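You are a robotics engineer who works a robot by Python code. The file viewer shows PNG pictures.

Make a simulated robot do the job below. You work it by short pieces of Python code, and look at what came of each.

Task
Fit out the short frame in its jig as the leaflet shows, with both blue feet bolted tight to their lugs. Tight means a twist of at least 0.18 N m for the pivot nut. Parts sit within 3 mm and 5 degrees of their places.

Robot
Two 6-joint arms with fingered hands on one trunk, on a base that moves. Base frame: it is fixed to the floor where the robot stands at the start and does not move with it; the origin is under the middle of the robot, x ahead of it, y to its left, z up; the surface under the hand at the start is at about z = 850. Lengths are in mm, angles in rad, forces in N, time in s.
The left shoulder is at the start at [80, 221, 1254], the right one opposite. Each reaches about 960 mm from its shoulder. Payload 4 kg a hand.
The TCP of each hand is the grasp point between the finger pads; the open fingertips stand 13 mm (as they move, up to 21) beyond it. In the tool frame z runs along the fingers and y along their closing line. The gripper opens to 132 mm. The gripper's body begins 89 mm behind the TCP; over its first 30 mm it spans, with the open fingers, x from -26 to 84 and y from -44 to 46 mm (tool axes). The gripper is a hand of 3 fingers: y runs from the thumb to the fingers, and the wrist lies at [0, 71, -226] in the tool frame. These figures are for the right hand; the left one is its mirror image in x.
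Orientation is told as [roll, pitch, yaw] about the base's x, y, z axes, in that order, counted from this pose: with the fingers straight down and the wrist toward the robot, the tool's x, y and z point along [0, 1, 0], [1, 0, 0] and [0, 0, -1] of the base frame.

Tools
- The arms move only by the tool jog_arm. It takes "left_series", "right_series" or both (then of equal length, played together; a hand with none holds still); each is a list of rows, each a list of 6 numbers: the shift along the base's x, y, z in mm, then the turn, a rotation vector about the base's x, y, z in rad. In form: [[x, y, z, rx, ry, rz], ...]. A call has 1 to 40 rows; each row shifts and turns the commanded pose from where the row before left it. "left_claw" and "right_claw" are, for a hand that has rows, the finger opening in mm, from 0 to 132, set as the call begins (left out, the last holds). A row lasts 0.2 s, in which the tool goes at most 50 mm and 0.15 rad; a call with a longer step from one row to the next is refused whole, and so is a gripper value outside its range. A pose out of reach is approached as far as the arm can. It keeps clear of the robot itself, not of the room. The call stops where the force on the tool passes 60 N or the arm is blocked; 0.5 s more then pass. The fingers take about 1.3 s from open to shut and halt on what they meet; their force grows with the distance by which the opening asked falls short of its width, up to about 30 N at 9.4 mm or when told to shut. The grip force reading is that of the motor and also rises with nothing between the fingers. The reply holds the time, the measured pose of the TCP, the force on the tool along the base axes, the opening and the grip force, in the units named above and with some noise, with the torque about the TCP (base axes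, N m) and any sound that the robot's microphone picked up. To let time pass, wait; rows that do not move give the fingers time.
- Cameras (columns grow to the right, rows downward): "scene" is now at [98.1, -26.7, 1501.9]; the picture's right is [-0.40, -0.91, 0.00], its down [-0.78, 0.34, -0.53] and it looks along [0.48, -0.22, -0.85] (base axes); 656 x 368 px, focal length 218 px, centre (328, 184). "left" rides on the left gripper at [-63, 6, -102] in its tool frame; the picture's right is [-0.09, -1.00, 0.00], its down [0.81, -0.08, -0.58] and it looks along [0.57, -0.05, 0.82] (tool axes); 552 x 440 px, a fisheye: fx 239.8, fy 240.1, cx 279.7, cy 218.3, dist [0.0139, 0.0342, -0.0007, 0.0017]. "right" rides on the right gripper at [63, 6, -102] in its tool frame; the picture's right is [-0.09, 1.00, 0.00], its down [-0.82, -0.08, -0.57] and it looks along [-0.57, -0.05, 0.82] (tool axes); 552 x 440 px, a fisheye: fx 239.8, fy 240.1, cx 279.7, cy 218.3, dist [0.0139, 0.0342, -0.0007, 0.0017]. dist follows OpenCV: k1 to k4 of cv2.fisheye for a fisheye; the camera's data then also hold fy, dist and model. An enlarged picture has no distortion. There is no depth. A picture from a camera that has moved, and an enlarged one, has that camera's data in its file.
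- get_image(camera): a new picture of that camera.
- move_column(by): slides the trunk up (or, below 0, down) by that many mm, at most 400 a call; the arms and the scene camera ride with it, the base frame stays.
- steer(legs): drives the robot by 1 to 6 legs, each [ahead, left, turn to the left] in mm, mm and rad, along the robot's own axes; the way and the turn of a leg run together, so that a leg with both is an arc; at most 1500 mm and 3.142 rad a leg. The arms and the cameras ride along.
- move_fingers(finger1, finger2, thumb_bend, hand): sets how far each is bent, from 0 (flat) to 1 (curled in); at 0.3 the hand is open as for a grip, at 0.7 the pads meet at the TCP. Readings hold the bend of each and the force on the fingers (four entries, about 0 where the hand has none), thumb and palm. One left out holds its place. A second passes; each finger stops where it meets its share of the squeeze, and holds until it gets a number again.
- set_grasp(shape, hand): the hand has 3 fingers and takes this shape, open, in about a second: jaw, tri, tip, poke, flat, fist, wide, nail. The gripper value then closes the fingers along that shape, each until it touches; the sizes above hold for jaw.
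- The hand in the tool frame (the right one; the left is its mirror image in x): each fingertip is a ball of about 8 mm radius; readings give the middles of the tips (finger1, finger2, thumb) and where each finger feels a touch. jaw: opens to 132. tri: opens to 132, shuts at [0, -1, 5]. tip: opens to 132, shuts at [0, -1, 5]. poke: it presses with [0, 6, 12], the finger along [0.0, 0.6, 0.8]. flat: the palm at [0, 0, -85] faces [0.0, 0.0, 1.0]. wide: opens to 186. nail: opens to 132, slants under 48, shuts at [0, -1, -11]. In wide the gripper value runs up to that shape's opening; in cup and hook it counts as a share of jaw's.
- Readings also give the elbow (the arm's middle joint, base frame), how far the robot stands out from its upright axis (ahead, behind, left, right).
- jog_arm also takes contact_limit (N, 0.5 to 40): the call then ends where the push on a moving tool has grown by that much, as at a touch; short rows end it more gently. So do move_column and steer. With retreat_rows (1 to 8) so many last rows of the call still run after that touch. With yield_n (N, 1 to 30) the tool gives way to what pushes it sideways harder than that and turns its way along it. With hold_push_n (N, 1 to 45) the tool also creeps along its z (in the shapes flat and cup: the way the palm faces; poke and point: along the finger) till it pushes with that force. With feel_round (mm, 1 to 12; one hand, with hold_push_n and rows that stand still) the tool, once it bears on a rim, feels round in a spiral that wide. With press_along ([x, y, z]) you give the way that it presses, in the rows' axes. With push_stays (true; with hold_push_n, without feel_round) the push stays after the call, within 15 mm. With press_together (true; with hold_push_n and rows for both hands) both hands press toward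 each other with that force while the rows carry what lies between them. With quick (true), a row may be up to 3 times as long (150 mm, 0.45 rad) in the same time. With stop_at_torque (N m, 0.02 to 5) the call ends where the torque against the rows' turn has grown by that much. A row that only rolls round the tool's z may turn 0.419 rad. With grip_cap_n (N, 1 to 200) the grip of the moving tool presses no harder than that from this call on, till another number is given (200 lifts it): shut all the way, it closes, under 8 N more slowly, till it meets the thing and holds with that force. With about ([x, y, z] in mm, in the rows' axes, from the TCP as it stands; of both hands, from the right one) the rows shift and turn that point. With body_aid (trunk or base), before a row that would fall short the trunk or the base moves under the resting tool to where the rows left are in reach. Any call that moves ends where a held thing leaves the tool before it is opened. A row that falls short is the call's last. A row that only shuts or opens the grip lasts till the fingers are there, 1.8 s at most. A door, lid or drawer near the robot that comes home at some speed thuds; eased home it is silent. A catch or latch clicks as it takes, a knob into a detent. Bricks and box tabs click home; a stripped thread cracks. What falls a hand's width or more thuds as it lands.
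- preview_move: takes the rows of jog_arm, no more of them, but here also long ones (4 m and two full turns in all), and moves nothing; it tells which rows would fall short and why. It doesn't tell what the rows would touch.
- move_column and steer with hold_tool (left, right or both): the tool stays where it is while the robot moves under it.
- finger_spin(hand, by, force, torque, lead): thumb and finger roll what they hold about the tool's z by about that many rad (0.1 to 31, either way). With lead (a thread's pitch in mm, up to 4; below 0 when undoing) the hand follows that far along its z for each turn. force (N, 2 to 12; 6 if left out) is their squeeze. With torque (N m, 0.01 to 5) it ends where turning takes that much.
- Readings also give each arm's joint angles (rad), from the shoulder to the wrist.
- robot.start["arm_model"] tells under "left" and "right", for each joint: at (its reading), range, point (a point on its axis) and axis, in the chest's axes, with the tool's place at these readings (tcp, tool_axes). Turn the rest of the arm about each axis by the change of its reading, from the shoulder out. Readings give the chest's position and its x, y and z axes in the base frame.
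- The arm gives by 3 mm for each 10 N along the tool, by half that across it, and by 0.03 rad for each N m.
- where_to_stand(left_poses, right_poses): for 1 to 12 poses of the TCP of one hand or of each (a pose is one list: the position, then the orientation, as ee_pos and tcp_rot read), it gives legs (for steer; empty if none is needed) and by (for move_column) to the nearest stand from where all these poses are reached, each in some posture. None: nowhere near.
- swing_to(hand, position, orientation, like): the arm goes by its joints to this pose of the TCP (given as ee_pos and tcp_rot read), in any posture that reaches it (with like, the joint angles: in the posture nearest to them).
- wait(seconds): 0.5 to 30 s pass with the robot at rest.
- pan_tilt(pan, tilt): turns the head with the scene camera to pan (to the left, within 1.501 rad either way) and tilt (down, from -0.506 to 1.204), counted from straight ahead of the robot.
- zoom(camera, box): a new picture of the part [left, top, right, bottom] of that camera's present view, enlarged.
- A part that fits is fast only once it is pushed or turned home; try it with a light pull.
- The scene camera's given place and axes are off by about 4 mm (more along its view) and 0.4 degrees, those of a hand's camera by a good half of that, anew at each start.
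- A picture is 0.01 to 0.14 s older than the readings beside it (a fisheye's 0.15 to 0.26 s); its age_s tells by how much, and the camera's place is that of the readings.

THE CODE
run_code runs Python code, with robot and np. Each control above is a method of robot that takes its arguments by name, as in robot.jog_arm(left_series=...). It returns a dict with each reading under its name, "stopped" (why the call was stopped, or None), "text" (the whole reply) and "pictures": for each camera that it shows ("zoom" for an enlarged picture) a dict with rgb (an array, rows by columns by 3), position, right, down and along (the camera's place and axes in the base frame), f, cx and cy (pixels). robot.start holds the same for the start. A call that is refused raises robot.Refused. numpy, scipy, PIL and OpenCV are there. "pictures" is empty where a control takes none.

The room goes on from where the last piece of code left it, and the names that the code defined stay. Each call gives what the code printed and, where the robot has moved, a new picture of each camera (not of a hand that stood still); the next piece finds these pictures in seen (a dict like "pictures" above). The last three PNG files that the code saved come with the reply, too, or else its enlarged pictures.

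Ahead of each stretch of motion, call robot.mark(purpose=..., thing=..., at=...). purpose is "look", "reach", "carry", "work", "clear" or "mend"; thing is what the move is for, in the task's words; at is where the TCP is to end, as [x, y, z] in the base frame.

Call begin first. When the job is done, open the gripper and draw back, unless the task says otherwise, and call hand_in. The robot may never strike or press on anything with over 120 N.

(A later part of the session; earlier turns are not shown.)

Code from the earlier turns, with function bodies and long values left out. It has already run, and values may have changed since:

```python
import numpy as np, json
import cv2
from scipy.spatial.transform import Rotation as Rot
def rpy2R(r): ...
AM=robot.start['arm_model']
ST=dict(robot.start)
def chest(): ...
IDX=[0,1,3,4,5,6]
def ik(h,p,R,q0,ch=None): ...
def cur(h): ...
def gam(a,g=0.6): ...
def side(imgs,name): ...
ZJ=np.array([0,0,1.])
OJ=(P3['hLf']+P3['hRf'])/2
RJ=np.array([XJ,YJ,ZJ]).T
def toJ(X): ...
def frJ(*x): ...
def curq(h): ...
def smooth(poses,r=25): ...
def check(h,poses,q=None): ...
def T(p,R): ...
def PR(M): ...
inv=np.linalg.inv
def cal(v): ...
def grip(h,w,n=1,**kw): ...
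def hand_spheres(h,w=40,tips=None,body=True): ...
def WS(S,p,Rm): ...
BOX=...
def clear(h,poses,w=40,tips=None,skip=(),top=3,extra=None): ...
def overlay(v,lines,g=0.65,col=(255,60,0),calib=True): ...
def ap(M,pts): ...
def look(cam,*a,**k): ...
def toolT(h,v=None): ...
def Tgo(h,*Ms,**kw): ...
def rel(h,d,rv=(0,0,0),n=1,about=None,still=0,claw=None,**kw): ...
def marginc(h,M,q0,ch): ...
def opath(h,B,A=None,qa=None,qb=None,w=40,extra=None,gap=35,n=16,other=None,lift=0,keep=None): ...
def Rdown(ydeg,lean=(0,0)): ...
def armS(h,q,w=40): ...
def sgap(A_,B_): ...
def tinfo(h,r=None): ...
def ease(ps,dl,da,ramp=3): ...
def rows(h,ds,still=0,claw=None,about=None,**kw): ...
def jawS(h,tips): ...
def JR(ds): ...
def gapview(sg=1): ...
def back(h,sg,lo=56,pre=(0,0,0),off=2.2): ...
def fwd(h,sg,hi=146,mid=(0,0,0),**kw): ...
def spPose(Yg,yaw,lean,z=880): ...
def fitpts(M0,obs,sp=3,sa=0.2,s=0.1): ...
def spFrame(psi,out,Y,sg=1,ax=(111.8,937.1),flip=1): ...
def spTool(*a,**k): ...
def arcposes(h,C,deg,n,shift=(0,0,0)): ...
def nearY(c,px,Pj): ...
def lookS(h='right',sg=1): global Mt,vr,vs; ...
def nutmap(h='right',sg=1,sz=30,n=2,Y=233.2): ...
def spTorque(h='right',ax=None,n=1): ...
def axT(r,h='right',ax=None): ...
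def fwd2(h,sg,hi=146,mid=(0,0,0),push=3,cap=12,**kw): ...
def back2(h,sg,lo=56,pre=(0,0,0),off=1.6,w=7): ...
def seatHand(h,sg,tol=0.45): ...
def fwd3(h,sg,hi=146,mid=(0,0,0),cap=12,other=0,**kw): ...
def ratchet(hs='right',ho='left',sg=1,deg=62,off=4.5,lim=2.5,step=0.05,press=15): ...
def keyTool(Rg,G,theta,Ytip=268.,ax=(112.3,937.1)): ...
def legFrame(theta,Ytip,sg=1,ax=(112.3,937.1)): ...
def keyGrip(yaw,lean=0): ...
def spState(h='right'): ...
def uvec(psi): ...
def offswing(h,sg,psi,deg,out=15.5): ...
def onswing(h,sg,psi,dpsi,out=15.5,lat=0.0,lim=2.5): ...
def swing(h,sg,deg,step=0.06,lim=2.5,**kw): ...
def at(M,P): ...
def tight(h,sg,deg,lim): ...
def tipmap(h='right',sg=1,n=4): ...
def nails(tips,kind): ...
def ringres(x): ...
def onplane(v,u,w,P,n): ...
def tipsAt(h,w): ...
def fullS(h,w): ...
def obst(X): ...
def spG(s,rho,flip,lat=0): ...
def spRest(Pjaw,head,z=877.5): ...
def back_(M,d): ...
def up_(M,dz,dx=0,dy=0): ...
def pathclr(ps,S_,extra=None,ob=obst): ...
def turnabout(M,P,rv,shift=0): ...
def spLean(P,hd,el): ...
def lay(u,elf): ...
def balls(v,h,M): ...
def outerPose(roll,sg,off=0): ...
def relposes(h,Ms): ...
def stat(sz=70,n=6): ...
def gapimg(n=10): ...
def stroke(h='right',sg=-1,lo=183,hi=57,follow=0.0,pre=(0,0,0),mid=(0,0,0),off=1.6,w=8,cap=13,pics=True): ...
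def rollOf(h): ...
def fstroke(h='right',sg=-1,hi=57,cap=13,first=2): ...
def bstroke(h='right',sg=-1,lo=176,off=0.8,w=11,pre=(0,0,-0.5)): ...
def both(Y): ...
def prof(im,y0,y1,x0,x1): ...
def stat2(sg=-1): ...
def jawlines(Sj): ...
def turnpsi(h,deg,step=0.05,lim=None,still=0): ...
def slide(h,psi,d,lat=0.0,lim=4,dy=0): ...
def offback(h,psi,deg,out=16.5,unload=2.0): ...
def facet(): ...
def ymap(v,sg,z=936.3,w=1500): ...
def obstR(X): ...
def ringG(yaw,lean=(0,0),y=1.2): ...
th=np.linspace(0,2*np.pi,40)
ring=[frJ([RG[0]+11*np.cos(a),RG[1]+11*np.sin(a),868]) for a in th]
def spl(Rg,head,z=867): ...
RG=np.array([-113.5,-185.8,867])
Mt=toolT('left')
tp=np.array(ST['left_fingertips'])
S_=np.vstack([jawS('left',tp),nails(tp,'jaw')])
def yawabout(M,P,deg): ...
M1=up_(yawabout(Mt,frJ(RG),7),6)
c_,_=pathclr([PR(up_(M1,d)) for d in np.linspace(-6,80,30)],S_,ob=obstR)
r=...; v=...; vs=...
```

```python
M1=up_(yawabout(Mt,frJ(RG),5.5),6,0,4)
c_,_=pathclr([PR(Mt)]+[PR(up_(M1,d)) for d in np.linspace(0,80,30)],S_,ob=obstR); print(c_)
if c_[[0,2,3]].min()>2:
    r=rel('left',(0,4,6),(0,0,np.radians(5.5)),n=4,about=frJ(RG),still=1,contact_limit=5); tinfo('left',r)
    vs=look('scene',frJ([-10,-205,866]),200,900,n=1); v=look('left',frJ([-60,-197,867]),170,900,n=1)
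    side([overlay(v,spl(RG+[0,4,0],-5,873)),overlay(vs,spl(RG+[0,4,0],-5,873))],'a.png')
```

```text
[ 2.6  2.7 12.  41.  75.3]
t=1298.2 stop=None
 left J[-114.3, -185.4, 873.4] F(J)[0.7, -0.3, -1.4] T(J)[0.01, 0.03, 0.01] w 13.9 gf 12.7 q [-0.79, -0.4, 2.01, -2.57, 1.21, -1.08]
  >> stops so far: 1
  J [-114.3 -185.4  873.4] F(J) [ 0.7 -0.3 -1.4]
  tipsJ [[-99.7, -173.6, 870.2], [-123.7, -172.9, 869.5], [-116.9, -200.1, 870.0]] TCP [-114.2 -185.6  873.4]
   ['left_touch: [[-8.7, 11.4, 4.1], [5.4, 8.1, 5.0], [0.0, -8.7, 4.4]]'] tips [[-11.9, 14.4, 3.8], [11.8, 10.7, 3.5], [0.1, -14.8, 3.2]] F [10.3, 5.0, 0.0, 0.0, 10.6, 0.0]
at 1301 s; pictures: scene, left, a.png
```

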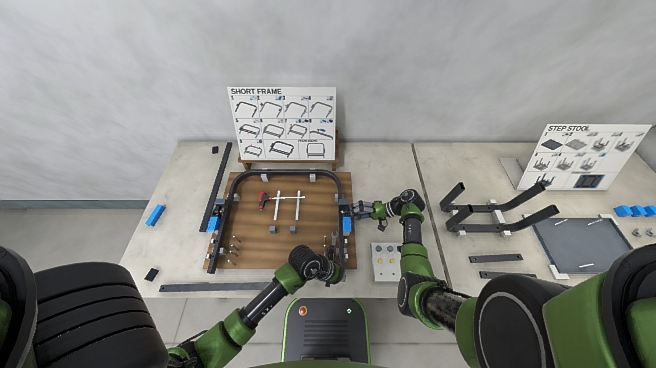

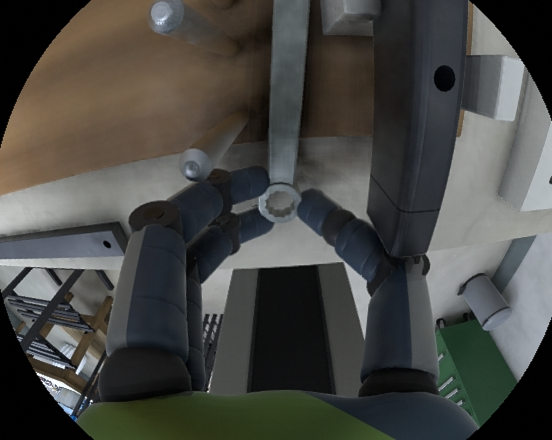

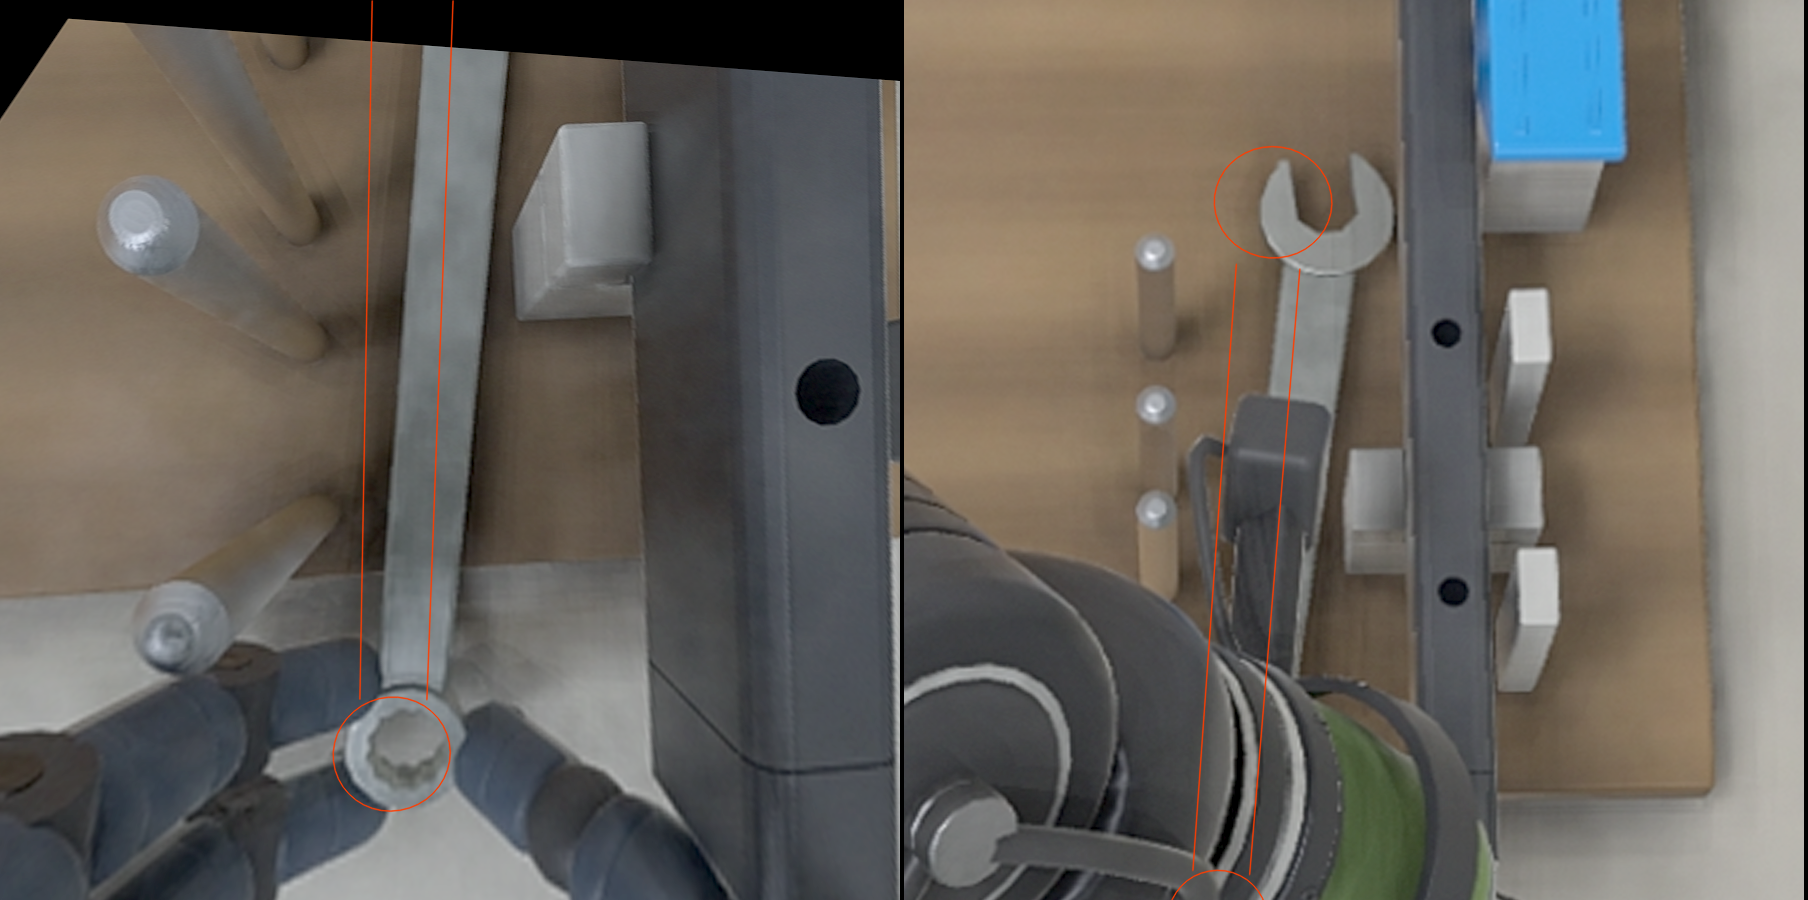

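```python
p0,R0_=cur('left'); ds=[(-3,4,0),(-6,5,-0.5),(-9,4,-0.5),(-12,1,-1),(-12,0,-1),(-9,0,-1),(-4,0,-0.8)]
ps=[(p0+RJ@d,R0_) for d in np.cumsum([(0,0,0)]+ds,0)]
ok=check('left',ps); print(pathclr(ps,S_,ob=obstR)); tx=robot.preview_move(left_series=JR(ds))['text']; print(tx[:400])
if ok and 'short' not in tx:
    r=rows('left',ds,still=1,contact_limit=4); tinfo('left',r)
    if not r['stopped']:
        r=grip('left',25,1); tinfo('left',r)
    vs=look('scene',frJ([-80,-190,866]),260,900,n=1); v=look('left',frJ([-120,-180,867]),170,900,n=1)
    side([overlay(v,spl([-168,-170],-8,867)),overlay(vs,spl([-168,-170],-8,867))],'a.png')
```

```text
left: 7 rows, ik err 0.0722, margins [0.93 0.   0.52 0.23 0.8  1.91], end q [-0.94 -0.46  0.    2.04 -2.63  1.16 -0.94], elbow zmin 1124
(array([ 2.2,  3.3, 14.5, 48.5, 62.6]), array([0, 7, 0, 0, 7]))
every row is in reach
left fingertips at the last pose, as now bent (base frame): [[269.0, -376.0, 866.0], [245.0, -372.0, 865.0], [248.0, -400.0, 865.0]]
at 1303 s; pictures: scene
```

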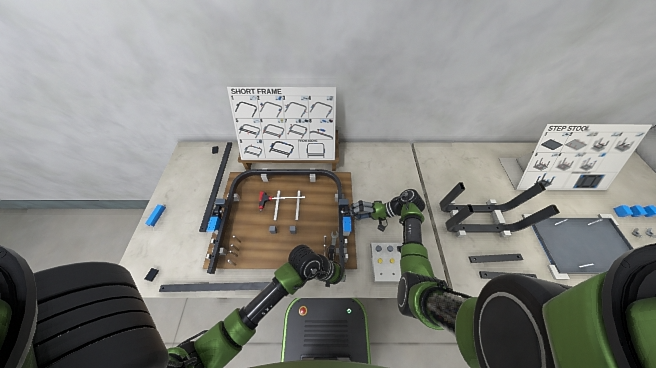

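```python
q0=curq('left'); ch=chest()
for P in ([-166,-170],[-166,-162],[-163,-155]):
    for yaw in (79,72,66):
        o=[]
        for lean in ((0.04,0),(0,0),(-0.03,0),(0,-0.05)):
            m,q=marginc('left',T(frJ([P[0],P[1],868.5]),Rdown(yaw,lean)),q0,ch); o.append((m,q[1]))
        print(P,yaw,o)
for P in ([-112,-178],[-112,-170]):
    for yaw in (82,76,70):
        print(P,yaw,[marginc('left',T(frJ([P[0],P[1],868]),Rdown(yaw,lean)),q0,ch)[0] for lean in ((0,0),(0,0.05))])
```

```text
[-166, -170] 79 [(-0.7, -0.46), (-0.51, -0.46), (-0.36, -0.46), (-0.78, -0.46)]
[-166, -170] 72 [(-0.47, -0.46), (-0.28, -0.46), (-0.13, -0.46), (-0.53, -0.46)]
[-166, -170] 66 [(-0.26, -0.46), (-0.06, -0.46), (0.01, -0.45), (-0.31, -0.46)]
[-166, -162] 79 [(-0.9, -0.46), (-0.71, -0.46), (-0.56, -0.46), (-0.97, -0.46)]
[-166, -162] 72 [(-0.67, -0.46), (-0.47, -0.46), (-0.32, -0.46), (-0.72, -0.46)]
[-166, -162] 66 [(-0.46, -0.46), (-0.25, -0.46), (-0.1, -0.46), (-0.5, -0.46)]
[-163, -155] 79 [(-1.01, -0.46), (-0.81, -0.46), (-0.65, -0.46), (-1.06, -0.46)]
[-163, -155] 72 [(-0.78, -0.46), (-0.57, -0.46), (-0.41, -0.46), (-0.81, -0.46)]
[-163, -155] 66 [(-0.56, -0.46), (-0.35, -0.46), (-0.18, -0.46), (-0.58, -0.46)]
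[-112, -178] 82 [0.07, 0.09]
[-112, -178] 76 [0.08, 0.1]
[-112, -178] 70 [0.1, 0.12]
[-112, -170] 82 [0.05, 0.07]
[-112, -170] 76 [0.07, 0.09]
[-112, -170] 70 [0.09, 0.11]
at 1303 s; pictures: none, as the robot has not moved
```

```python
p0,R0_=cur('left'); fr=np.array([0.08,0.14,0.2,0.22,0.2,0.11,0.05]); fy=np.array([0.25,0.3,0.25,0.2,0,0,0])
ds=[(-43*a,6*b,-4.8*a,0,0.045*a,-0.02*a) for a,b in zip(fr,fy)]
ps=[(p0,R0_)]
for d in ds: ps.append((ps[-1][0]+RJ@d[:3],Rot.from_rotvec(RJ@np.array(d[3:])).as_matrix()@ps[-1][1]))
print('tool z',(RJ.T@ps[-1][1][:,2]).round(3))
ok=check('left',ps); print(pathclr(ps,S_,ob=obstR))
if ok:
    r=rows('left',ds,still=1,contact_limit=4); tinfo('left',r)
    if not r['stopped']:
        r=grip('left',25,1); tinfo('left',r)
    vs=look('scene',frJ([-80,-190,866]),260,900,n=1); v=look('left',frJ([-120,-180,867]),170,900,n=1)
    side([overlay(v,spl([-156,-178],-8,867)),overlay(vs,spl([-156,-178],-8,867))],'a.png')
```

```text
tool z [-0.  0. -1.]
 left: 7 rows, ik err 0.0028, margins [1.   0.   0.53 0.29 0.8  1.92], end q [-0.87 -0.46  0.    2.03 -2.56  1.17 -1.02], elbow zmin 1124
(array([ 2.2,  2.7, 14.5, 48.5, 68.3]), array([0, 7, 0, 0, 7]))
t=1307.3 stop=None
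 left J[-158.3, -178.3, 869.7] F(J)[0.1, -0.1, -0.5] T(J)[-0.01, 0.02, 0.0] w 14.7 gf 12.6 q [-0.88, -0.47, 2.04, -2.56, 1.16, -1.02]
  >> stops so far: 1
  tipsJ [[-142.6, -166.1, 865.9], [-167.5, -165.3, 865.3], [-160.5, -192.9, 867.3]] TCP [-157.9 -178.7  869.8]
   ['left_touch: [[-9.4, 11.3, 4.1], [5.9, 8.7, 4.7], [-0.3, -8.1, 2.8]]'] tips [[-12.5, 15.4, 3.9], [12.1, 11.2, 4.6], [-0.3, -14.4, 2.5]] F [10.7, 4.6, 0.0, 0.1, 10.2, 0.1]
t=1309.2 stop=None
 left J[-158.4, -178.2, 869.9] F(J)[0.5, -0.3, -0.1] T(J)[0.01, -0.01, 0.0] w 26.0 gf 0.0 q [-0.87, -0.47, 2.04, -2.56, 1.16, -1.02]
  >> stops so far: 1
  tips [[-12.2, 20.1, 5.9], [12.2, 20.0, 5.0], [0.1, -20.9, 3.6]] forces [0.0, 0.0, 0.1, 0.1, 0.0, 0.0]
  tipsJ [[-142.0, -161.4, 864.0], [-165.9, -156.6, 865.0], [-162.2, -199.1, 866.4]] TCP [-157.9 -178.7  870. ]
   [] tips [[-12.2, 20.1, 5.9], [12.2, 20.0, 5.0], [0.1, -20.9, 3.6]] F [0.0, 0.0, 0.1, 0.1, 0.0, 0.0]
at 1313 s; pictures: scene, left, a.png
```

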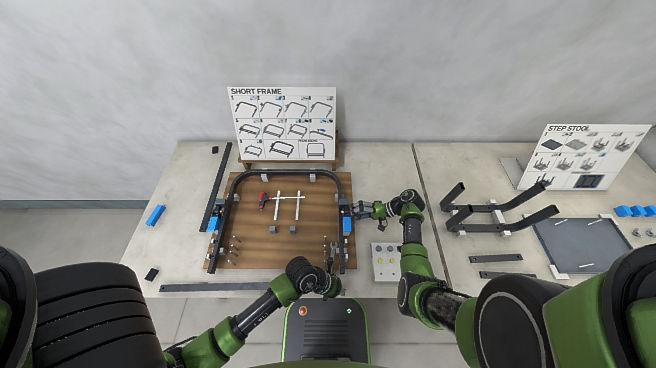

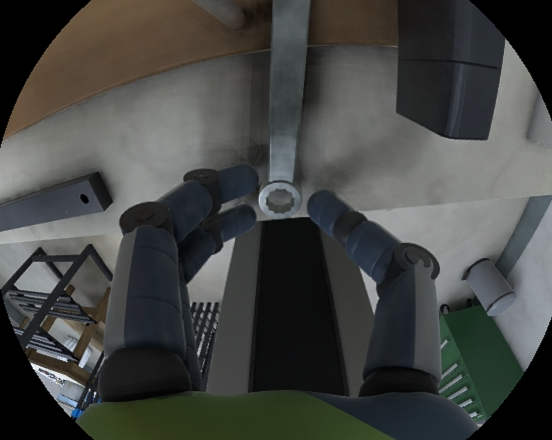

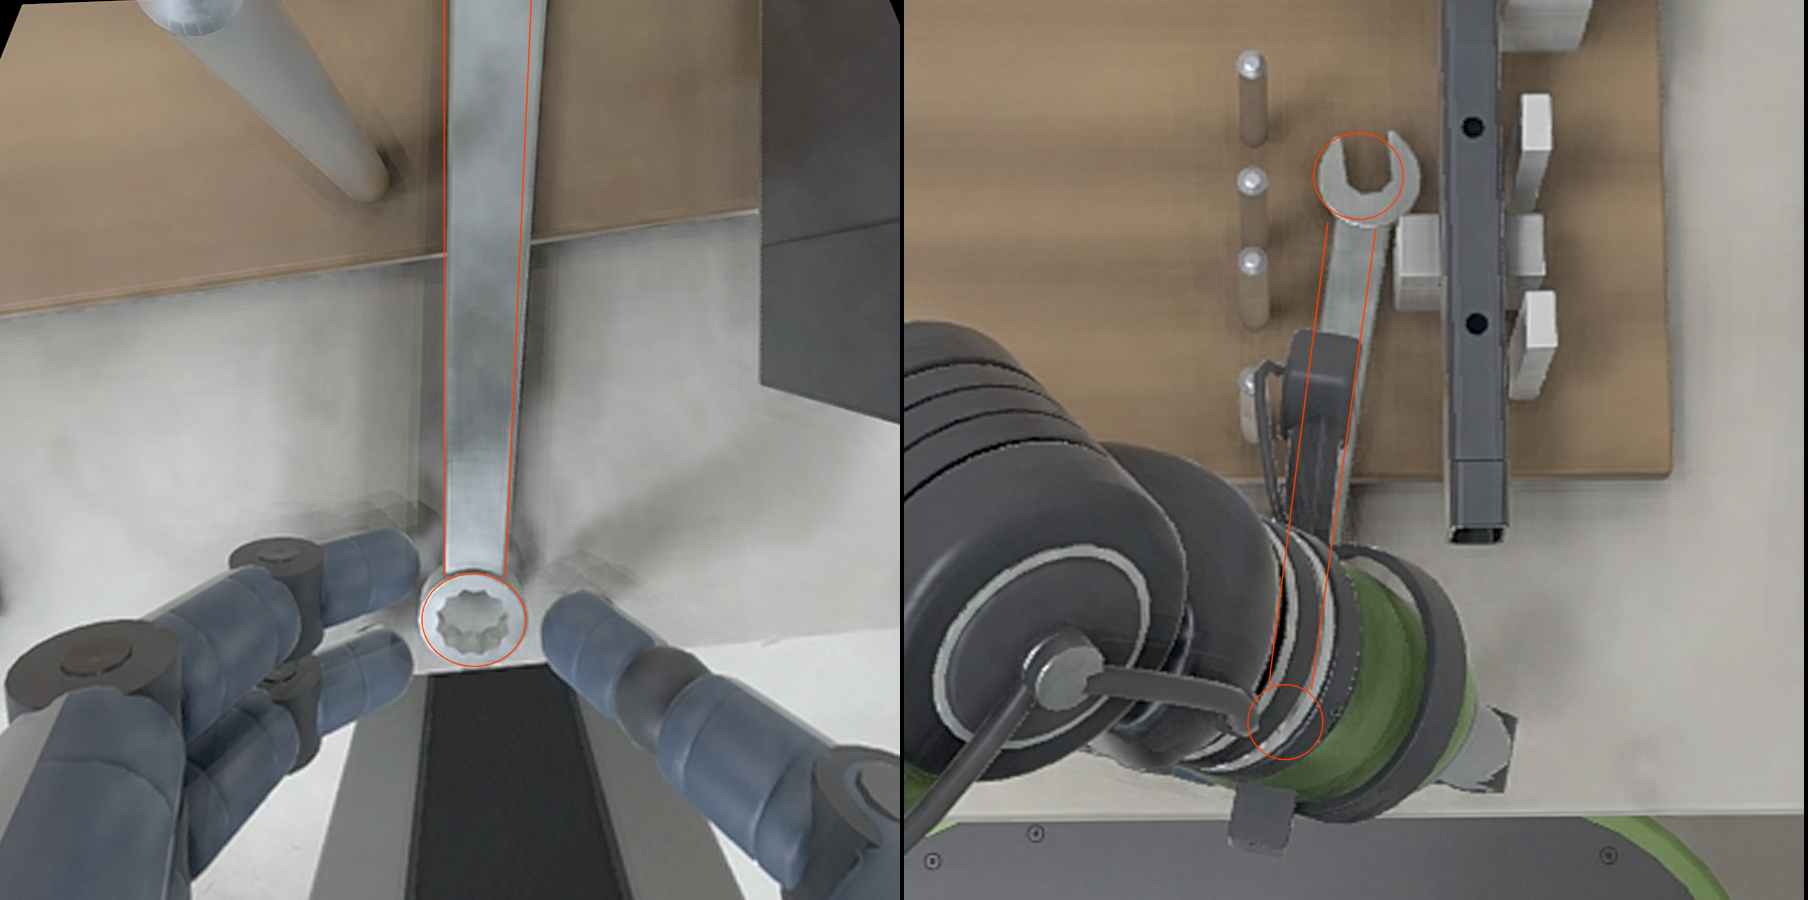

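```python
v=look('left',frJ([-120,-183,865]),110,900,n=2); c_=cal(v)
# edges of the shank in a top-plane map
def topmap(v,cen,size,z,res=8):
    c_v=cal(v); n=int(size*res); g=(np.arange(n)-(n-1)/2)/res
    Yg,Xg=np.meshgrid(cen[1]-g,cen[0]-g); W=np.c_[Xg.ravel(),Yg.ravel(),np.full(Xg.size,z)]@RJ.T+OJ-c_v['position']
    zz=W@c_v['along']; mu=(c_v['cx']+c_v['f']*(W@c_v['right'])/zz-0.5).reshape(Xg.shape); mv=(c_v['cy']+c_v['f']*(W@c_v['down'])/zz-0.5).reshape(Xg.shape)
    return cv2.remap(gam(v['rgb'],0.7),mu.astype(np.float32),mv.astype(np.float32),cv2.INTER_LINEAR)
def gridon(im,cen,size,res=8,step=10):
    im=im.copy(); n=im.shape[0]
    for k in range(int(np.ceil((cen[0]-size/2)/step)),int((cen[0]+size/2)//step)+1):
        r_=int(round((cen[0]-k*step)*res+(n-1)/2)); cv2.line(im,(0,r_),(12,r_),(255,0,0),1); cv2.putText(im,str(k*step),(14,r_+4),0,0.4,(255,0,0),1)
    for k in range(int(np.ceil((cen[1]-size/2)/step)),int((cen[1]+size/2)//step)+1):
        c=int(round((cen[1]-k*step)*res+(n-1)/2)); cv2.line(im,(c,0),(c,12),(255,0,0),1); cv2.putText(im,str(k*step),(c-16,26),0,0.4,(255,0,0),1)
        for j in range(int(np.ceil((cen[0]-size/2)/step)),int((cen[0]+size/2)//step)+1):
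            r_=int(round((cen[0]-j*step)*res+(n-1)/2)); cv2.circle(im,(c,r_),1,(255,0,0),-1)
    return im
side([gridon(topmap(v,(-120,-183),100,864.7),(-120,-183),100)],'a.png')
hd=-8.8; u=np.array([np.cos(np.radians(hd)),np.sin(np.radians(hd))])
for d in (36,39,42):
    for ln in (0,0.03):
        P=np.array([-156,-178.2])+u*d; R_=Rdown(90+hd,(ln*0.15,ln)); M=T(frJ([P[0],P[1],862.6])-R_@[0,0,3.9],R_)
        print(d,ln,P.round(1),pathclr([PR(M)],fullS('left',22),ob=obstR)[0],pathclr([PR(M)],fullS('left',10),ob=obstR)[0])
```

```text
36 0 [-120.4 -183.7] [ 4.7  1.  21.7 46.9 68.6] [ 4.4  0.9 21.6 46.9 69.7]
36 0.03 [-120.4 -183.7] [ 5.   1.6 21.7 44.4 70.6] [ 4.7  1.3 21.6 44.4 71.7]
39 0 [-117.5 -184.2] [ 1.7  1.  18.7 46.5 69. ] [ 1.4  0.9 18.6 46.5 70.2]
39 0.03 [-117.5 -184.2] [ 2.   1.6 18.7 44.1 71. ] [ 1.7  1.3 18.6 44.1 72.1]
42 0 [-114.5 -184.6] [-1.2  1.  15.7 45.6 69.6] [-1.5  0.9 15.6 45.8 70.7]
42 0.03 [-114.5 -184.6] [-1.   1.6 15.7 43.7 71.5] [-1.3  1.3 15.6 43.7 72.6]
at 1316 s; pictures: a.png
```

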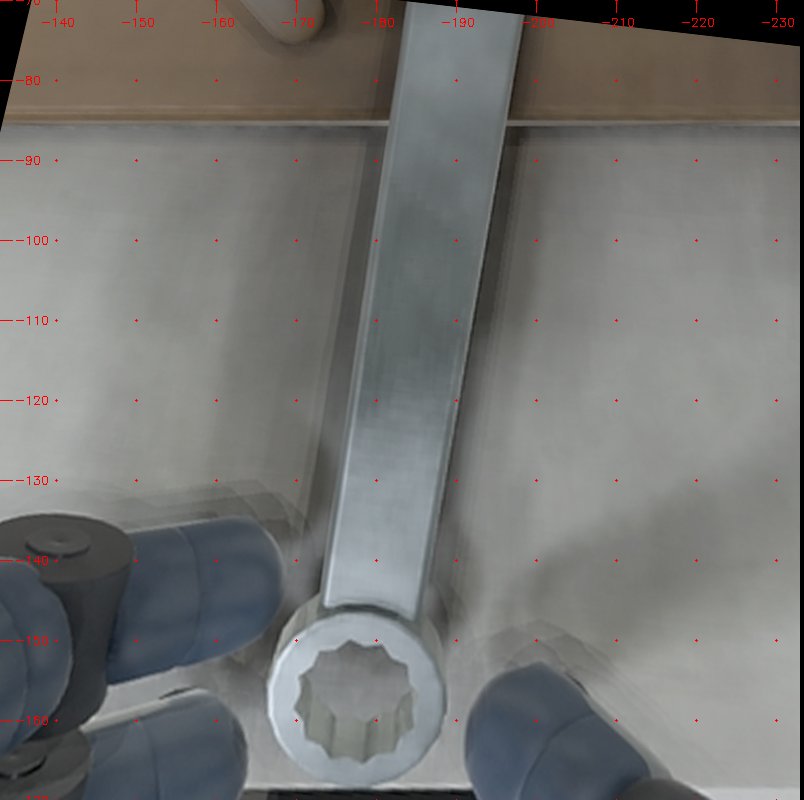

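```python
print(np.array(AM['left']['range'])[IDX].round(2).tolist())
ch=chest(); qf=curq('left')
for P in ([125,-80],[150,-80],[170,-80],[160,-24]):
    o=[]
    for yaw in (140,150,160,170,180):
        m,q=marginc('left',T(frJ([P[0],P[1],881]),Rdown(yaw)),[-0.3,0,0,1.5,-2.7,1.3,-0.2],ch); m2,q2=marginc('left',T(frJ([P[0],P[1],881]),Rdown(yaw)),[-0.3,0,0,1.5,0.3,-1.3,2.5],ch); m3,q3=marginc('left',T(frJ([P[0],P[1],881]),Rdown(yaw)),[-0.3,0,0,1.5,0.3,-1.3,-2.5],ch)
        print(P,yaw,m,q,'|',m2,q2,'|',m3,q3)
```

```text
[[-1.87, 1.87], [-0.46, 2.16], [0.03, 2.57], [-2.86, 2.86], [-2.01, 2.01], [-3.0, 3.0]]
[125, -80] 140 0.06 [-0.24, -0.07, 0.0, 1.74, -2.8, 1.06, -0.53] | 0.39 [-0.24, -0.07, 0.0, 1.74, 0.34, -1.06, 2.61] | -3.97 [-0.49, -0.13, 0.0, 1.76, -0.26, -0.88, -3.0]
[125, -80] 150 -0.49 [-0.23, -0.08, 0.0, 1.75, -2.86, 1.0, -0.37] | 0.16 [-0.27, -0.08, 0.0, 1.75, 0.2, -1.0, 2.84] | -2.57 [-0.43, -0.11, 0.0, 1.76, -0.19, -0.93, -3.0]
[125, -80] 160 -1.37 [-0.2, -0.09, 0.0, 1.75, -2.86, 0.97, -0.26] | -0.49 [-0.27, -0.08, 0.0, 1.76, 0.11, -0.98, 3.0] | -1.13 [-0.37, -0.09, 0.0, 1.76, -0.13, -0.97, -3.0]
[125, -80] 170 -2.27 [-0.16, -0.1, 0.0, 1.75, -2.86, 0.94, -0.14] | -1.93 [-0.21, -0.1, 0.0, 1.76, 0.17, -0.95, 3.0] | 0.06 [-0.34, -0.08, 0.0, 1.76, -0.12, -0.99, -2.95]
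[125, -80] 180 -3.19 [-0.13, -0.11, 0.0, 1.75, -2.86, 0.91, -0.03] | -3.36 [-0.15, -0.12, 0.0, 1.76, 0.23, -0.9, 3.0] | 0.29 [-0.37, -0.07, 0.0, 1.75, -0.27, -1.03, -2.71]
[150, -80] 140 0.07 [-0.22, -0.0, 0.0, 1.67, -2.79, 1.06, -0.55] | 0.41 [-0.22, -0.0, 0.0, 1.67, 0.35, -1.06, 2.59] | -4.19 [-0.47, -0.07, 0.0, 1.69, -0.26, -0.87, -3.0]
[150, -80] 150 -0.42 [-0.22, -0.02, 0.0, 1.68, -2.86, 1.0, -0.38] | 0.18 [-0.25, -0.01, 0.0, 1.69, 0.21, -1.0, 2.82] | -2.76 [-0.41, -0.04, 0.0, 1.69, -0.19, -0.92, -3.0]
[150, -80] 160 -1.31 [-0.19, -0.03, 0.0, 1.68, -2.86, 0.97, -0.27] | -0.36 [-0.26, -0.02, 0.0, 1.69, 0.11, -0.98, 3.0] | -1.3 [-0.36, -0.03, 0.0, 1.69, -0.14, -0.96, -3.0]
[150, -80] 170 -2.22 [-0.16, -0.04, 0.0, 1.68, -2.86, 0.94, -0.15] | -1.83 [-0.21, -0.03, 0.0, 1.69, 0.16, -0.95, 3.0] | 0.03 [-0.32, -0.02, 0.0, 1.69, -0.11, -0.98, -2.97]
[150, -80] 180 -3.15 [-0.13, -0.05, 0.0, 1.68, -2.86, 0.91, -0.04] | -3.28 [-0.15, -0.05, 0.0, 1.69, 0.22, -0.91, 3.0] | 0.27 [-0.35, -0.01, 0.0, 1.68, -0.26, -1.02, -2.73]
[170, -80] 140 0.08 [-0.21, 0.05, 0.0, 1.61, -2.79, 1.05, -0.57] | 0.43 [-0.21, 0.05, 0.0, 1.61, 0.36, -1.05, 2.57] | -4.35 [-0.45, -0.02, 0.0, 1.64, -0.26, -0.86, -3.0]
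[170, -80] 150 -0.37 [-0.21, 0.04, 0.0, 1.62, -2.86, 1.0, -0.39] | 0.2 [-0.24, 0.04, 0.0, 1.63, 0.22, -1.0, 2.8] | -2.9 [-0.4, 0.01, 0.0, 1.64, -0.2, -0.92, -3.0]
[170, -80] 160 -1.26 [-0.18, 0.02, 0.0, 1.63, -2.86, 0.96, -0.27] | -0.26 [-0.25, 0.03, 0.0, 1.63, 0.1, -0.97, 3.0] | -1.42 [-0.35, 0.02, 0.0, 1.63, -0.14, -0.95, -3.0]
[170, -80] 170 -2.18 [-0.15, 0.01, 0.0, 1.63, -2.86, 0.93, -0.16] | -1.75 [-0.2, 0.02, 0.0, 1.63, 0.16, -0.95, 3.0] | 0.01 [-0.3, 0.03, 0.0, 1.63, -0.09, -0.98, -2.99]
[170, -80] 180 -3.11 [-0.12, 0.01, 0.0, 1.62, -2.86, 0.91, -0.04] | -3.22 [-0.15, 0.0, 0.0, 1.64, 0.22, -0.91, 3.0] | 0.25 [-0.33, 0.04, 0.0, 1.62, -0.25, -1.01, -2.75]
[160, -24] 140 0.16 [-0.07, 0.0, 0.0, 1.67, -2.71, 1.11, -0.71] | 0.46 [-0.07, 0.0, 0.0, 1.67, 0.44, -1.11, 2.43] | -5.2 [-0.38, -0.1, 0.0, 1.7, -0.32, -0.81, -3.0]
[160, -24] 150 0.03 [-0.1, -0.01, 0.0, 1.68, -2.83, 1.04, -0.49] | 0.35 [-0.1, -0.01, 0.0, 1.68, 0.31, -1.04, 2.65] | -3.81 [-0.33, -0.07, 0.0, 1.7, -0.24, -0.89, -3.0]
[160, -24] 160 -0.65 [-0.08, -0.03, 0.0, 1.69, -2.86, 0.99, -0.35] | 0.12 [-0.13, -0.02, 0.0, 1.7, 0.17, -0.99, 2.88] | -2.37 [-0.27, -0.05, 0.0, 1.7, -0.18, -0.94, -3.0]
[160, -24] 170 -1.55 [-0.05, -0.04, 0.0, 1.69, -2.86, 0.96, -0.24] | -0.75 [-0.12, -0.03, 0.0, 1.7, 0.12, -0.97, 3.0] | -0.91 [-0.22, -0.03, 0.0, 1.7, -0.12, -0.97, -3.0]
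[160, -24] 180 -2.47 [-0.02, -0.05, 0.0, 1.69, -2.86, 0.93, -0.12] | -2.21 [-0.07, -0.05, 0.0, 1.7, 0.18, -0.94, 3.0] | 0.09 [-0.2, -0.02, 0.0, 1.7, -0.15, -0.99, -2.91]
at 1316 s; pictures: none, as the robot has not moved
```

```python
hd=-8.9; u=np.array([np.cos(np.radians(hd)),np.sin(np.radians(hd))]); RGxy=np.array([-156.0,-177.9])
Pg=RGxy+u*36.5; Rg=Rdown(90+hd,(-0.02,0.03)); GS=T(frJ([Pg[0],Pg[1],862.6])-Rg@[0,0,3.9],Rg)
print('grip',toJ(GS[:3,3]).round(1),marginc('left',GS,curq('left'),chest()),pathclr([PR(GS)],fullS('left',22),ob=obstR)[0],pathclr([PR(up_(GS,d)) for d in range(0,100,5)],fullS('left',10),ob=obstR)[0])
# shank frame: origin on the mid plane at the grip, x toward the jaw
def shank(P,head,z,slope=0.016):
    a=np.radians(head); x=RJ@[np.cos(a),np.sin(a),slope]; x/=np.linalg.norm(x); y=np.cross(ZJ,x); y/=np.linalg.norm(y); return T(frJ([P[0],P[1],z]),np.array([x,y,np.cross(x,y)]).T)
HS=inv(shank(Pg,hd,862.6))@GS
SG=123.5
def spS(Hm,s): return np.array([np.r_[ap(inv(Hm),np.array([[s-k,0,0]]))[0],r_] for k,r_ in [(0,15),(20,8),(40,8),(60,8),(80,8),(100,7),(140,7),(160,11)]])
SP1=spS(HS,SG)
PLC=shank([150,-54.5-21],90,876.8)@HS
print('place',toJ(PLC[:3,3]).round(1),marginc('left',PLC,[-0.35,0,0,1.68,-0.26,-1.02,-2.73],chest()))
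LFT=up_(yawabout(GS,GS[:3,3],1.5),95,0,1)
oth=armS('right',curq('right'))
sv=BOX.pop('spanner',None)
pth=opath('left',PR(up_(PLC,50)),A=PR(LFT),qb=[-0.35,0,0,1.68,-0.26,-1.02,-2.73],w=12,extra=SP1,gap=45,other=oth,lift=0)
carry=ease(smooth([PR(up_(GS,25)),PR(up_(yawabout(GS,GS[:3,3],1.5),60,0,1))]+pth+[PR(up_(PLC,22))]) if False else [PR(up_(GS,12)),PR(up_(yawabout(GS,GS[:3,3],1.5),45,0,1))]+pth+[PR(up_(PLC,16))],36,0.125)
print(len(carry)); clear('left',carry[4:-3],w=12,extra=SP1,top=5)
q=ik('left',*carry[0],curq('left'))[0]
for p,R_ in carry:
    q,e=ik('left',p,R_,q); W=WS(np.vstack([hand_spheres('left',12),SP1]),p,R_)
    print(toJ(p).round(),'jaw',toJ(R_@SP1[0,:3]+p).round(),'z',(RJ.T@R_[:,2]).round(2),q[IDX].round(2),'gap R %.0f'%sgap(W,oth))
```

```text
grip [-119.9 -183.7  866.5] (0.09, [-0.78, -0.37, 0.0, 1.97, -2.56, 1.24, -1.03]) [ 3.1  1.2 20.6 43.4 70.5] [ 2.8  0.9 20.1 43.4 71.6]
place [150.1 -75.4 880.7] (0.23, [-0.32, -0.0, 0.0, 1.68, -0.2, -1.03, -2.77])
30
 clear left [('key', (22.1, 22, 53)), ('pinsR', (25.3, 0, 57)), ('tubeR', (30.3, 0, 53)), ('footR', (32.3, 0, 53)), ('stopsR', (37.1, 0, 53))]
[-120. -184.  878.] jaw [   2. -203.  877.] z [-0.02  0.03 -1.  ] [-0.78 -0.38  2.01 -2.57  1.27 -1.01] gap R 103
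[-120. -183.  888.] jaw [   2. -201.  886.] z [-0.02  0.03 -1.  ] [-0.78 -0.38  2.04 -2.57  1.29 -0.99] gap R 102
[-120. -183.  906.] jaw [   2. -199.  904.] z [-0.02  0.03 -1.  ] [-0.78 -0.38  2.09 -2.59  1.32 -0.95] gap R 100
[-120. -183.  934.] jaw [   3. -198.  932.] z [-0.02  0.03 -1.  ] [-0.78 -0.38  2.17 -2.6   1.39 -0.9 ] gap R 97
[-117. -184.  963.] jaw [   5. -199.  962.] z [-0.02  0.02 -1.  ] [-0.77 -0.36  2.25 -2.6   1.46 -0.86] gap R 89
[ -94. -196.  979.] jaw [  29. -206.  984.] z [ 0.03 -0.1  -0.99] [-0.7  -0.36  2.27 -2.53  1.39 -0.92] gap R 68
[ -70. -206.  992.] jaw [  52. -210. 1004.] z [ 0.08 -0.2  -0.98] [-0.63 -0.36  2.27 -2.45  1.31 -0.98] gap R 55
[ -49. -214. 1001.] jaw [  73. -210. 1018.] z [ 0.13 -0.29 -0.95] [-0.58 -0.36  2.26 -2.38  1.23 -1.04] gap R 52
[ -24. -221. 1010.] jaw [  96. -208. 1031.] z [ 0.19 -0.38 -0.91] [-0.52 -0.36  2.24 -2.29  1.14 -1.1 ] gap R 58
[  -0. -225. 1018.] jaw [ 118. -202. 1041.] z [ 0.25 -0.45 -0.86] [-0.48 -0.36  2.21 -2.2   1.03 -1.18] gap R 68
[  20. -227. 1023.] jaw [ 136. -194. 1047.] z [ 0.3  -0.5  -0.81] [-0.44 -0.36  2.18 -2.11  0.94 -1.24] gap R 68
[  42. -228. 1027.] jaw [ 155. -183. 1051.] z [ 0.37 -0.55 -0.75] [-0.42 -0.36  2.13 -2.    0.83 -1.32] gap R 65
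[  63. -226. 1030.] jaw [ 170. -169. 1053.] z [ 0.44 -0.57 -0.69] [-0.41 -0.36  2.09 -1.88  0.71 -1.41] gap R 58
[  80. -222. 1032.] jaw [ 181. -154. 1051.] z [ 0.5  -0.58 -0.65] [-0.4  -0.37  2.06 -1.78  0.6  -1.48] gap R 53
[  97. -215. 1032.] jaw [ 191. -135. 1047.] z [ 0.56 -0.56 -0.61] [-0.41 -0.37  2.02 -1.65  0.47 -1.58] gap R 47
[ 112. -205. 1031.] jaw [ 196. -115. 1040.] z [ 0.62 -0.53 -0.58] [-0.44 -0.37  2.   -1.51  0.33 -1.68] gap R 44
[ 125. -194. 1027.] jaw [ 198.  -94. 1030.] z [ 0.66 -0.48 -0.58] [-0.46 -0.36  1.98 -1.37  0.18 -1.78] gap R 45
[ 134. -183. 1021.] jaw [ 196.  -77. 1020.] z [ 0.69 -0.42 -0.59] [-0.49 -0.36  1.97 -1.25  0.05 -1.87] gap R 48
[ 143. -171. 1014.] jaw [ 193.  -58. 1008.] z [ 0.69 -0.34 -0.63] [-0.52 -0.34  1.97 -1.1  -0.11 -2.  ] gap R 50
[ 150. -158. 1005.] jaw [187. -40. 997.] z [ 0.67 -0.27 -0.69] [-0.53 -0.32  1.97 -0.96 -0.26 -2.11] gap R 56
[ 154. -147.  997.] jaw [182. -27. 987.] z [ 0.64 -0.21 -0.74] [-0.53 -0.29  1.98 -0.85 -0.39 -2.2 ] gap R 64
[ 158. -135.  987.] jaw [175. -13. 977.] z [ 0.57 -0.15 -0.81] [-0.52 -0.25  1.98 -0.73 -0.53 -2.31] gap R 73
[ 159. -123.  977.] jaw [169.  -0. 969.] z [ 0.49 -0.1  -0.87] [-0.5  -0.21  1.97 -0.61 -0.67 -2.41] gap R 84
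[ 159. -113.  968.] jaw [164.  10. 961.] z [ 0.4  -0.07 -0.92] [-0.47 -0.17  1.96 -0.52 -0.79 -2.5 ] gap R 94
[ 158. -101.  957.] jaw [159.  22. 953.] z [ 0.28 -0.05 -0.96] [-0.43 -0.12  1.93 -0.41 -0.91 -2.6 ] gap R 105
[156. -91. 947.] jaw [155.  33. 944.] z [ 0.16 -0.03 -0.99] [-0.39 -0.07  1.89 -0.32 -1.03 -2.68] gap R 116
[153. -81. 937.] jaw [152.  42. 935.] z [ 0.05 -0.02 -1.  ] [-0.34 -0.02  1.85 -0.24 -1.12 -2.76] gap R 126
[150. -75. 924.] jaw [150.  48. 922.] z [-0.03 -0.02 -1.  ] [-0.32  0.    1.8  -0.19 -1.16 -2.8 ] gap R 133
[150. -75. 906.] jaw [150.  48. 904.] z [-0.03 -0.02 -1.  ] [-0.32 -0.    1.75 -0.2  -1.11 -2.79] gap R 133
[150. -75. 897.] jaw [150.  48. 895.] z [-0.03 -0.02 -1.  ] [-0.32 -0.    1.72 -0.2  -1.08 -2.78] gap R 133
at 1316 s; pictures: none, as the robot has not moved
```

```python
robot.mark(purpose='mend',thing='spanner',at=GS[:3,3].round().tolist())
r=Tgo('left',GS,dl=12,still=1,contact_limit=2.5)
def toolTn(h,n=3):
    Ms=[toolT(h) for _ in range(n)]; return T(np.mean([M[:3,3] for M in Ms],0),Rot.from_matrix([M[:3,:3] for M in Ms]).mean().as_matrix())
Mt=toolTn('left'); print('tool-plan',(RJ.T@(Mt[:3,3]-GS[:3,3])).round(1),(RJ.T@Rot.from_matrix(Mt[:3,:3]@GS[:3,:3].T).as_rotvec()*1000).round()); tinfo('left',r)
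v=look('left',frJ([-115,-184,865]),110,900,n=1)
side([gridon(topmap(v,(-115,-184),100,864.7),(-115,-184),100),gam(v['rgb'],0.7)],'a.png')
```

```text
left: 4 rows, ik err 0.0095, margins [1.   0.   0.53 0.3  0.77 1.97], end q [-0.78 -0.38  0.    1.97 -2.56  1.24 -1.03], elbow zmin 1122
t=1319.1 stop=None
 left J[-119.8, -183.6, 866.9] F(J)[-0.1, -0.2, -0.4] T(J)[-0.03, -0.01, 0.0] w 27.2 gf 0.0 q [-0.78, -0.38, 1.98, -2.56, 1.23, -1.03]
  >> stops so far: 1
  left J [-119.8 -183.6  866.9]  miss(J) [ 0.6 -0.4  0.5] rot miss [-1. -3. -1.]
tool-plan [ 0.2 -0.1 -0.2] [-2. -4. -3.]
  tipsJ [[-104.5, -165.7, 860.7], [-128.6, -162.0, 862.0], [-123.7, -205.2, 862.1]] TCP [-119.7 -183.8  866.3]
   [] tips [[-12.2, 20.1, 5.9], [12.2, 20.0, 5.0], [0.5, -21.9, 3.7]] F [0.1, 0.0, 0.1, 0.0, 0.0, 0.0]
at 1321 s; pictures: scene, left, a.png
```

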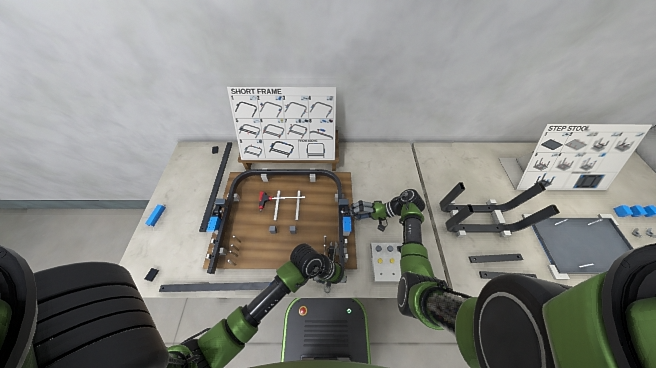

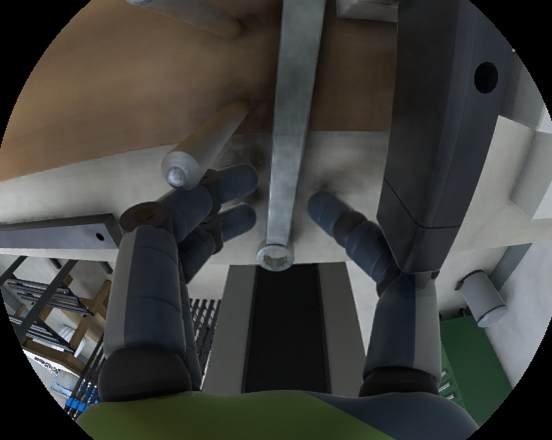

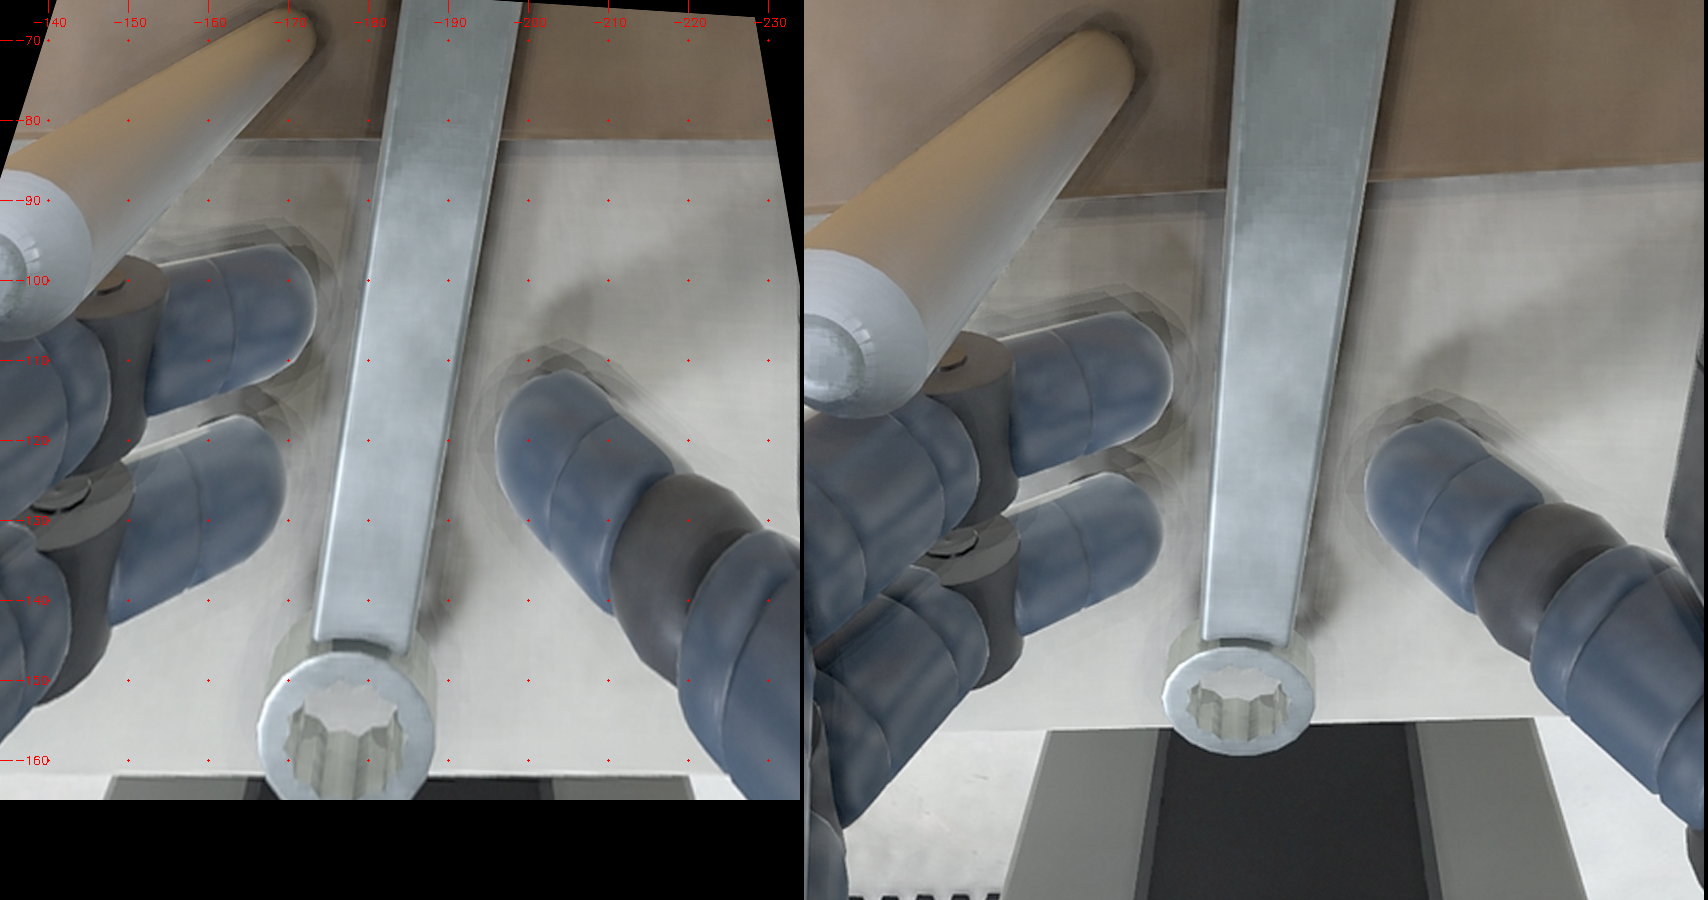

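```python
r=grip('left',0,1,grip_cap_n=20); w0=r['left_width']; ff=r['left_finger forces']
good=8.5<w0<13.5 and min(ff[0],ff[1])>3 and ff[4]>9
if good:
    r=rows('left',[(0,0.3,4,0,0,0.008),(0,0.3,8,0,0,0.008)],still=1,contact_limit=6); print(r['left_fingertips'],r['left_finger forces'])
    v=look('left',frJ([-80,-190,877]),200,900,n=1); vs=look('scene',frJ([-40,-195,876]),200,900,n=1)
    side([overlay(v,spl(RGxy,hd+0.9,876.7)),overlay(vs,spl(RGxy,hd+0.9,878))],'a.png')
```

```text
t=1324.8 stop=None
 left J[-120.0, -184.4, 865.9] F(J)[-0.5, 0.0, -0.3] T(J)[0.02, 0.03, -0.01] w 13.5 gf 19.6 q [-0.78, -0.38, 1.98, -2.56, 1.23, -1.03]
  >> stops so far: 1
  tips [[-11.4, 12.6, 4.6], [12.2, 11.9, 4.2], [-0.1, -12.7, 3.0]] forces [8.4, 8.7, 0.1, 0.0, 17.1, 0.1]
at 1325 s; pictures: scene, left
```

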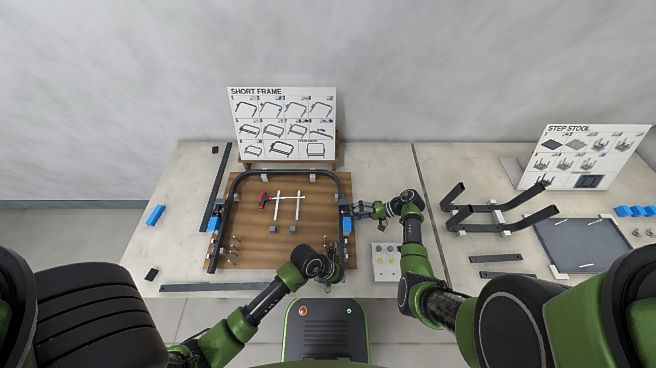

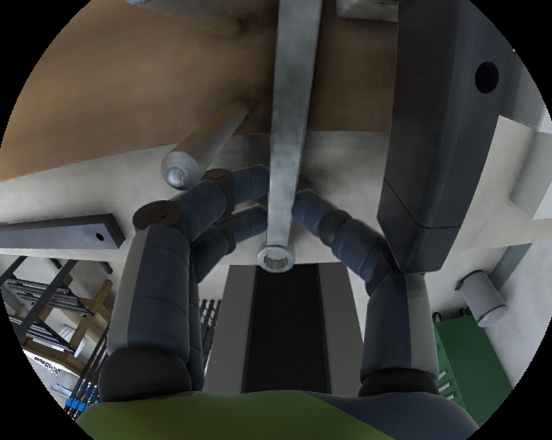

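```python
def inhand(h,P,size=60,out=500):
    Mt=T(ST[h+'_ee_pos'],rpy2R(ST[h+'_tcp_rot'])); return gam(look(h,ap(Mt,np.array([P],float))[0],size,out,n=1)['rgb'],0.7)
raw0=seen['left']['rgb']
r=rows('left',[(0,0.3,4,0,0,0.008),(0,0.3,8,0,0,0.008)],still=1,contact_limit=6); print(r['left_fingertips'],r['left_finger forces'])
raw1=robot.get_image(camera='left')['pictures']['left']['rgb']
vs=look('scene',frJ([-40,-195,876]),200,700,n=1)
cr=lambda a: cv2.resize(a[0:290,220:350],None,fx=3,fy=3,interpolation=cv2.INTER_CUBIC)
side([cr(raw0),cr(raw1),overlay(vs,spl(RGxy,hd+0.9,878))],'a.png')
```

```text
t=1328.1 stop=None
 left J[-121.2, -184.6, 876.9] F(J)[-0.0, 0.9, -0.1] T(J)[0.01, 0.03, 0.02] w 13.1 gf 20.0 q [-0.79, -0.39, 2.01, -2.58, 1.25, -1.0]
  >> stops so far: 1
[[-11.4, 12.6, 4.6], [12.3, 13.0, 5.1], [-0.1, -12.7, 3.0]] [9.0, 8.7, 0.0, 0.1, 17.7, 0.0]
at 1329 s; pictures: scene, left, a.png
```

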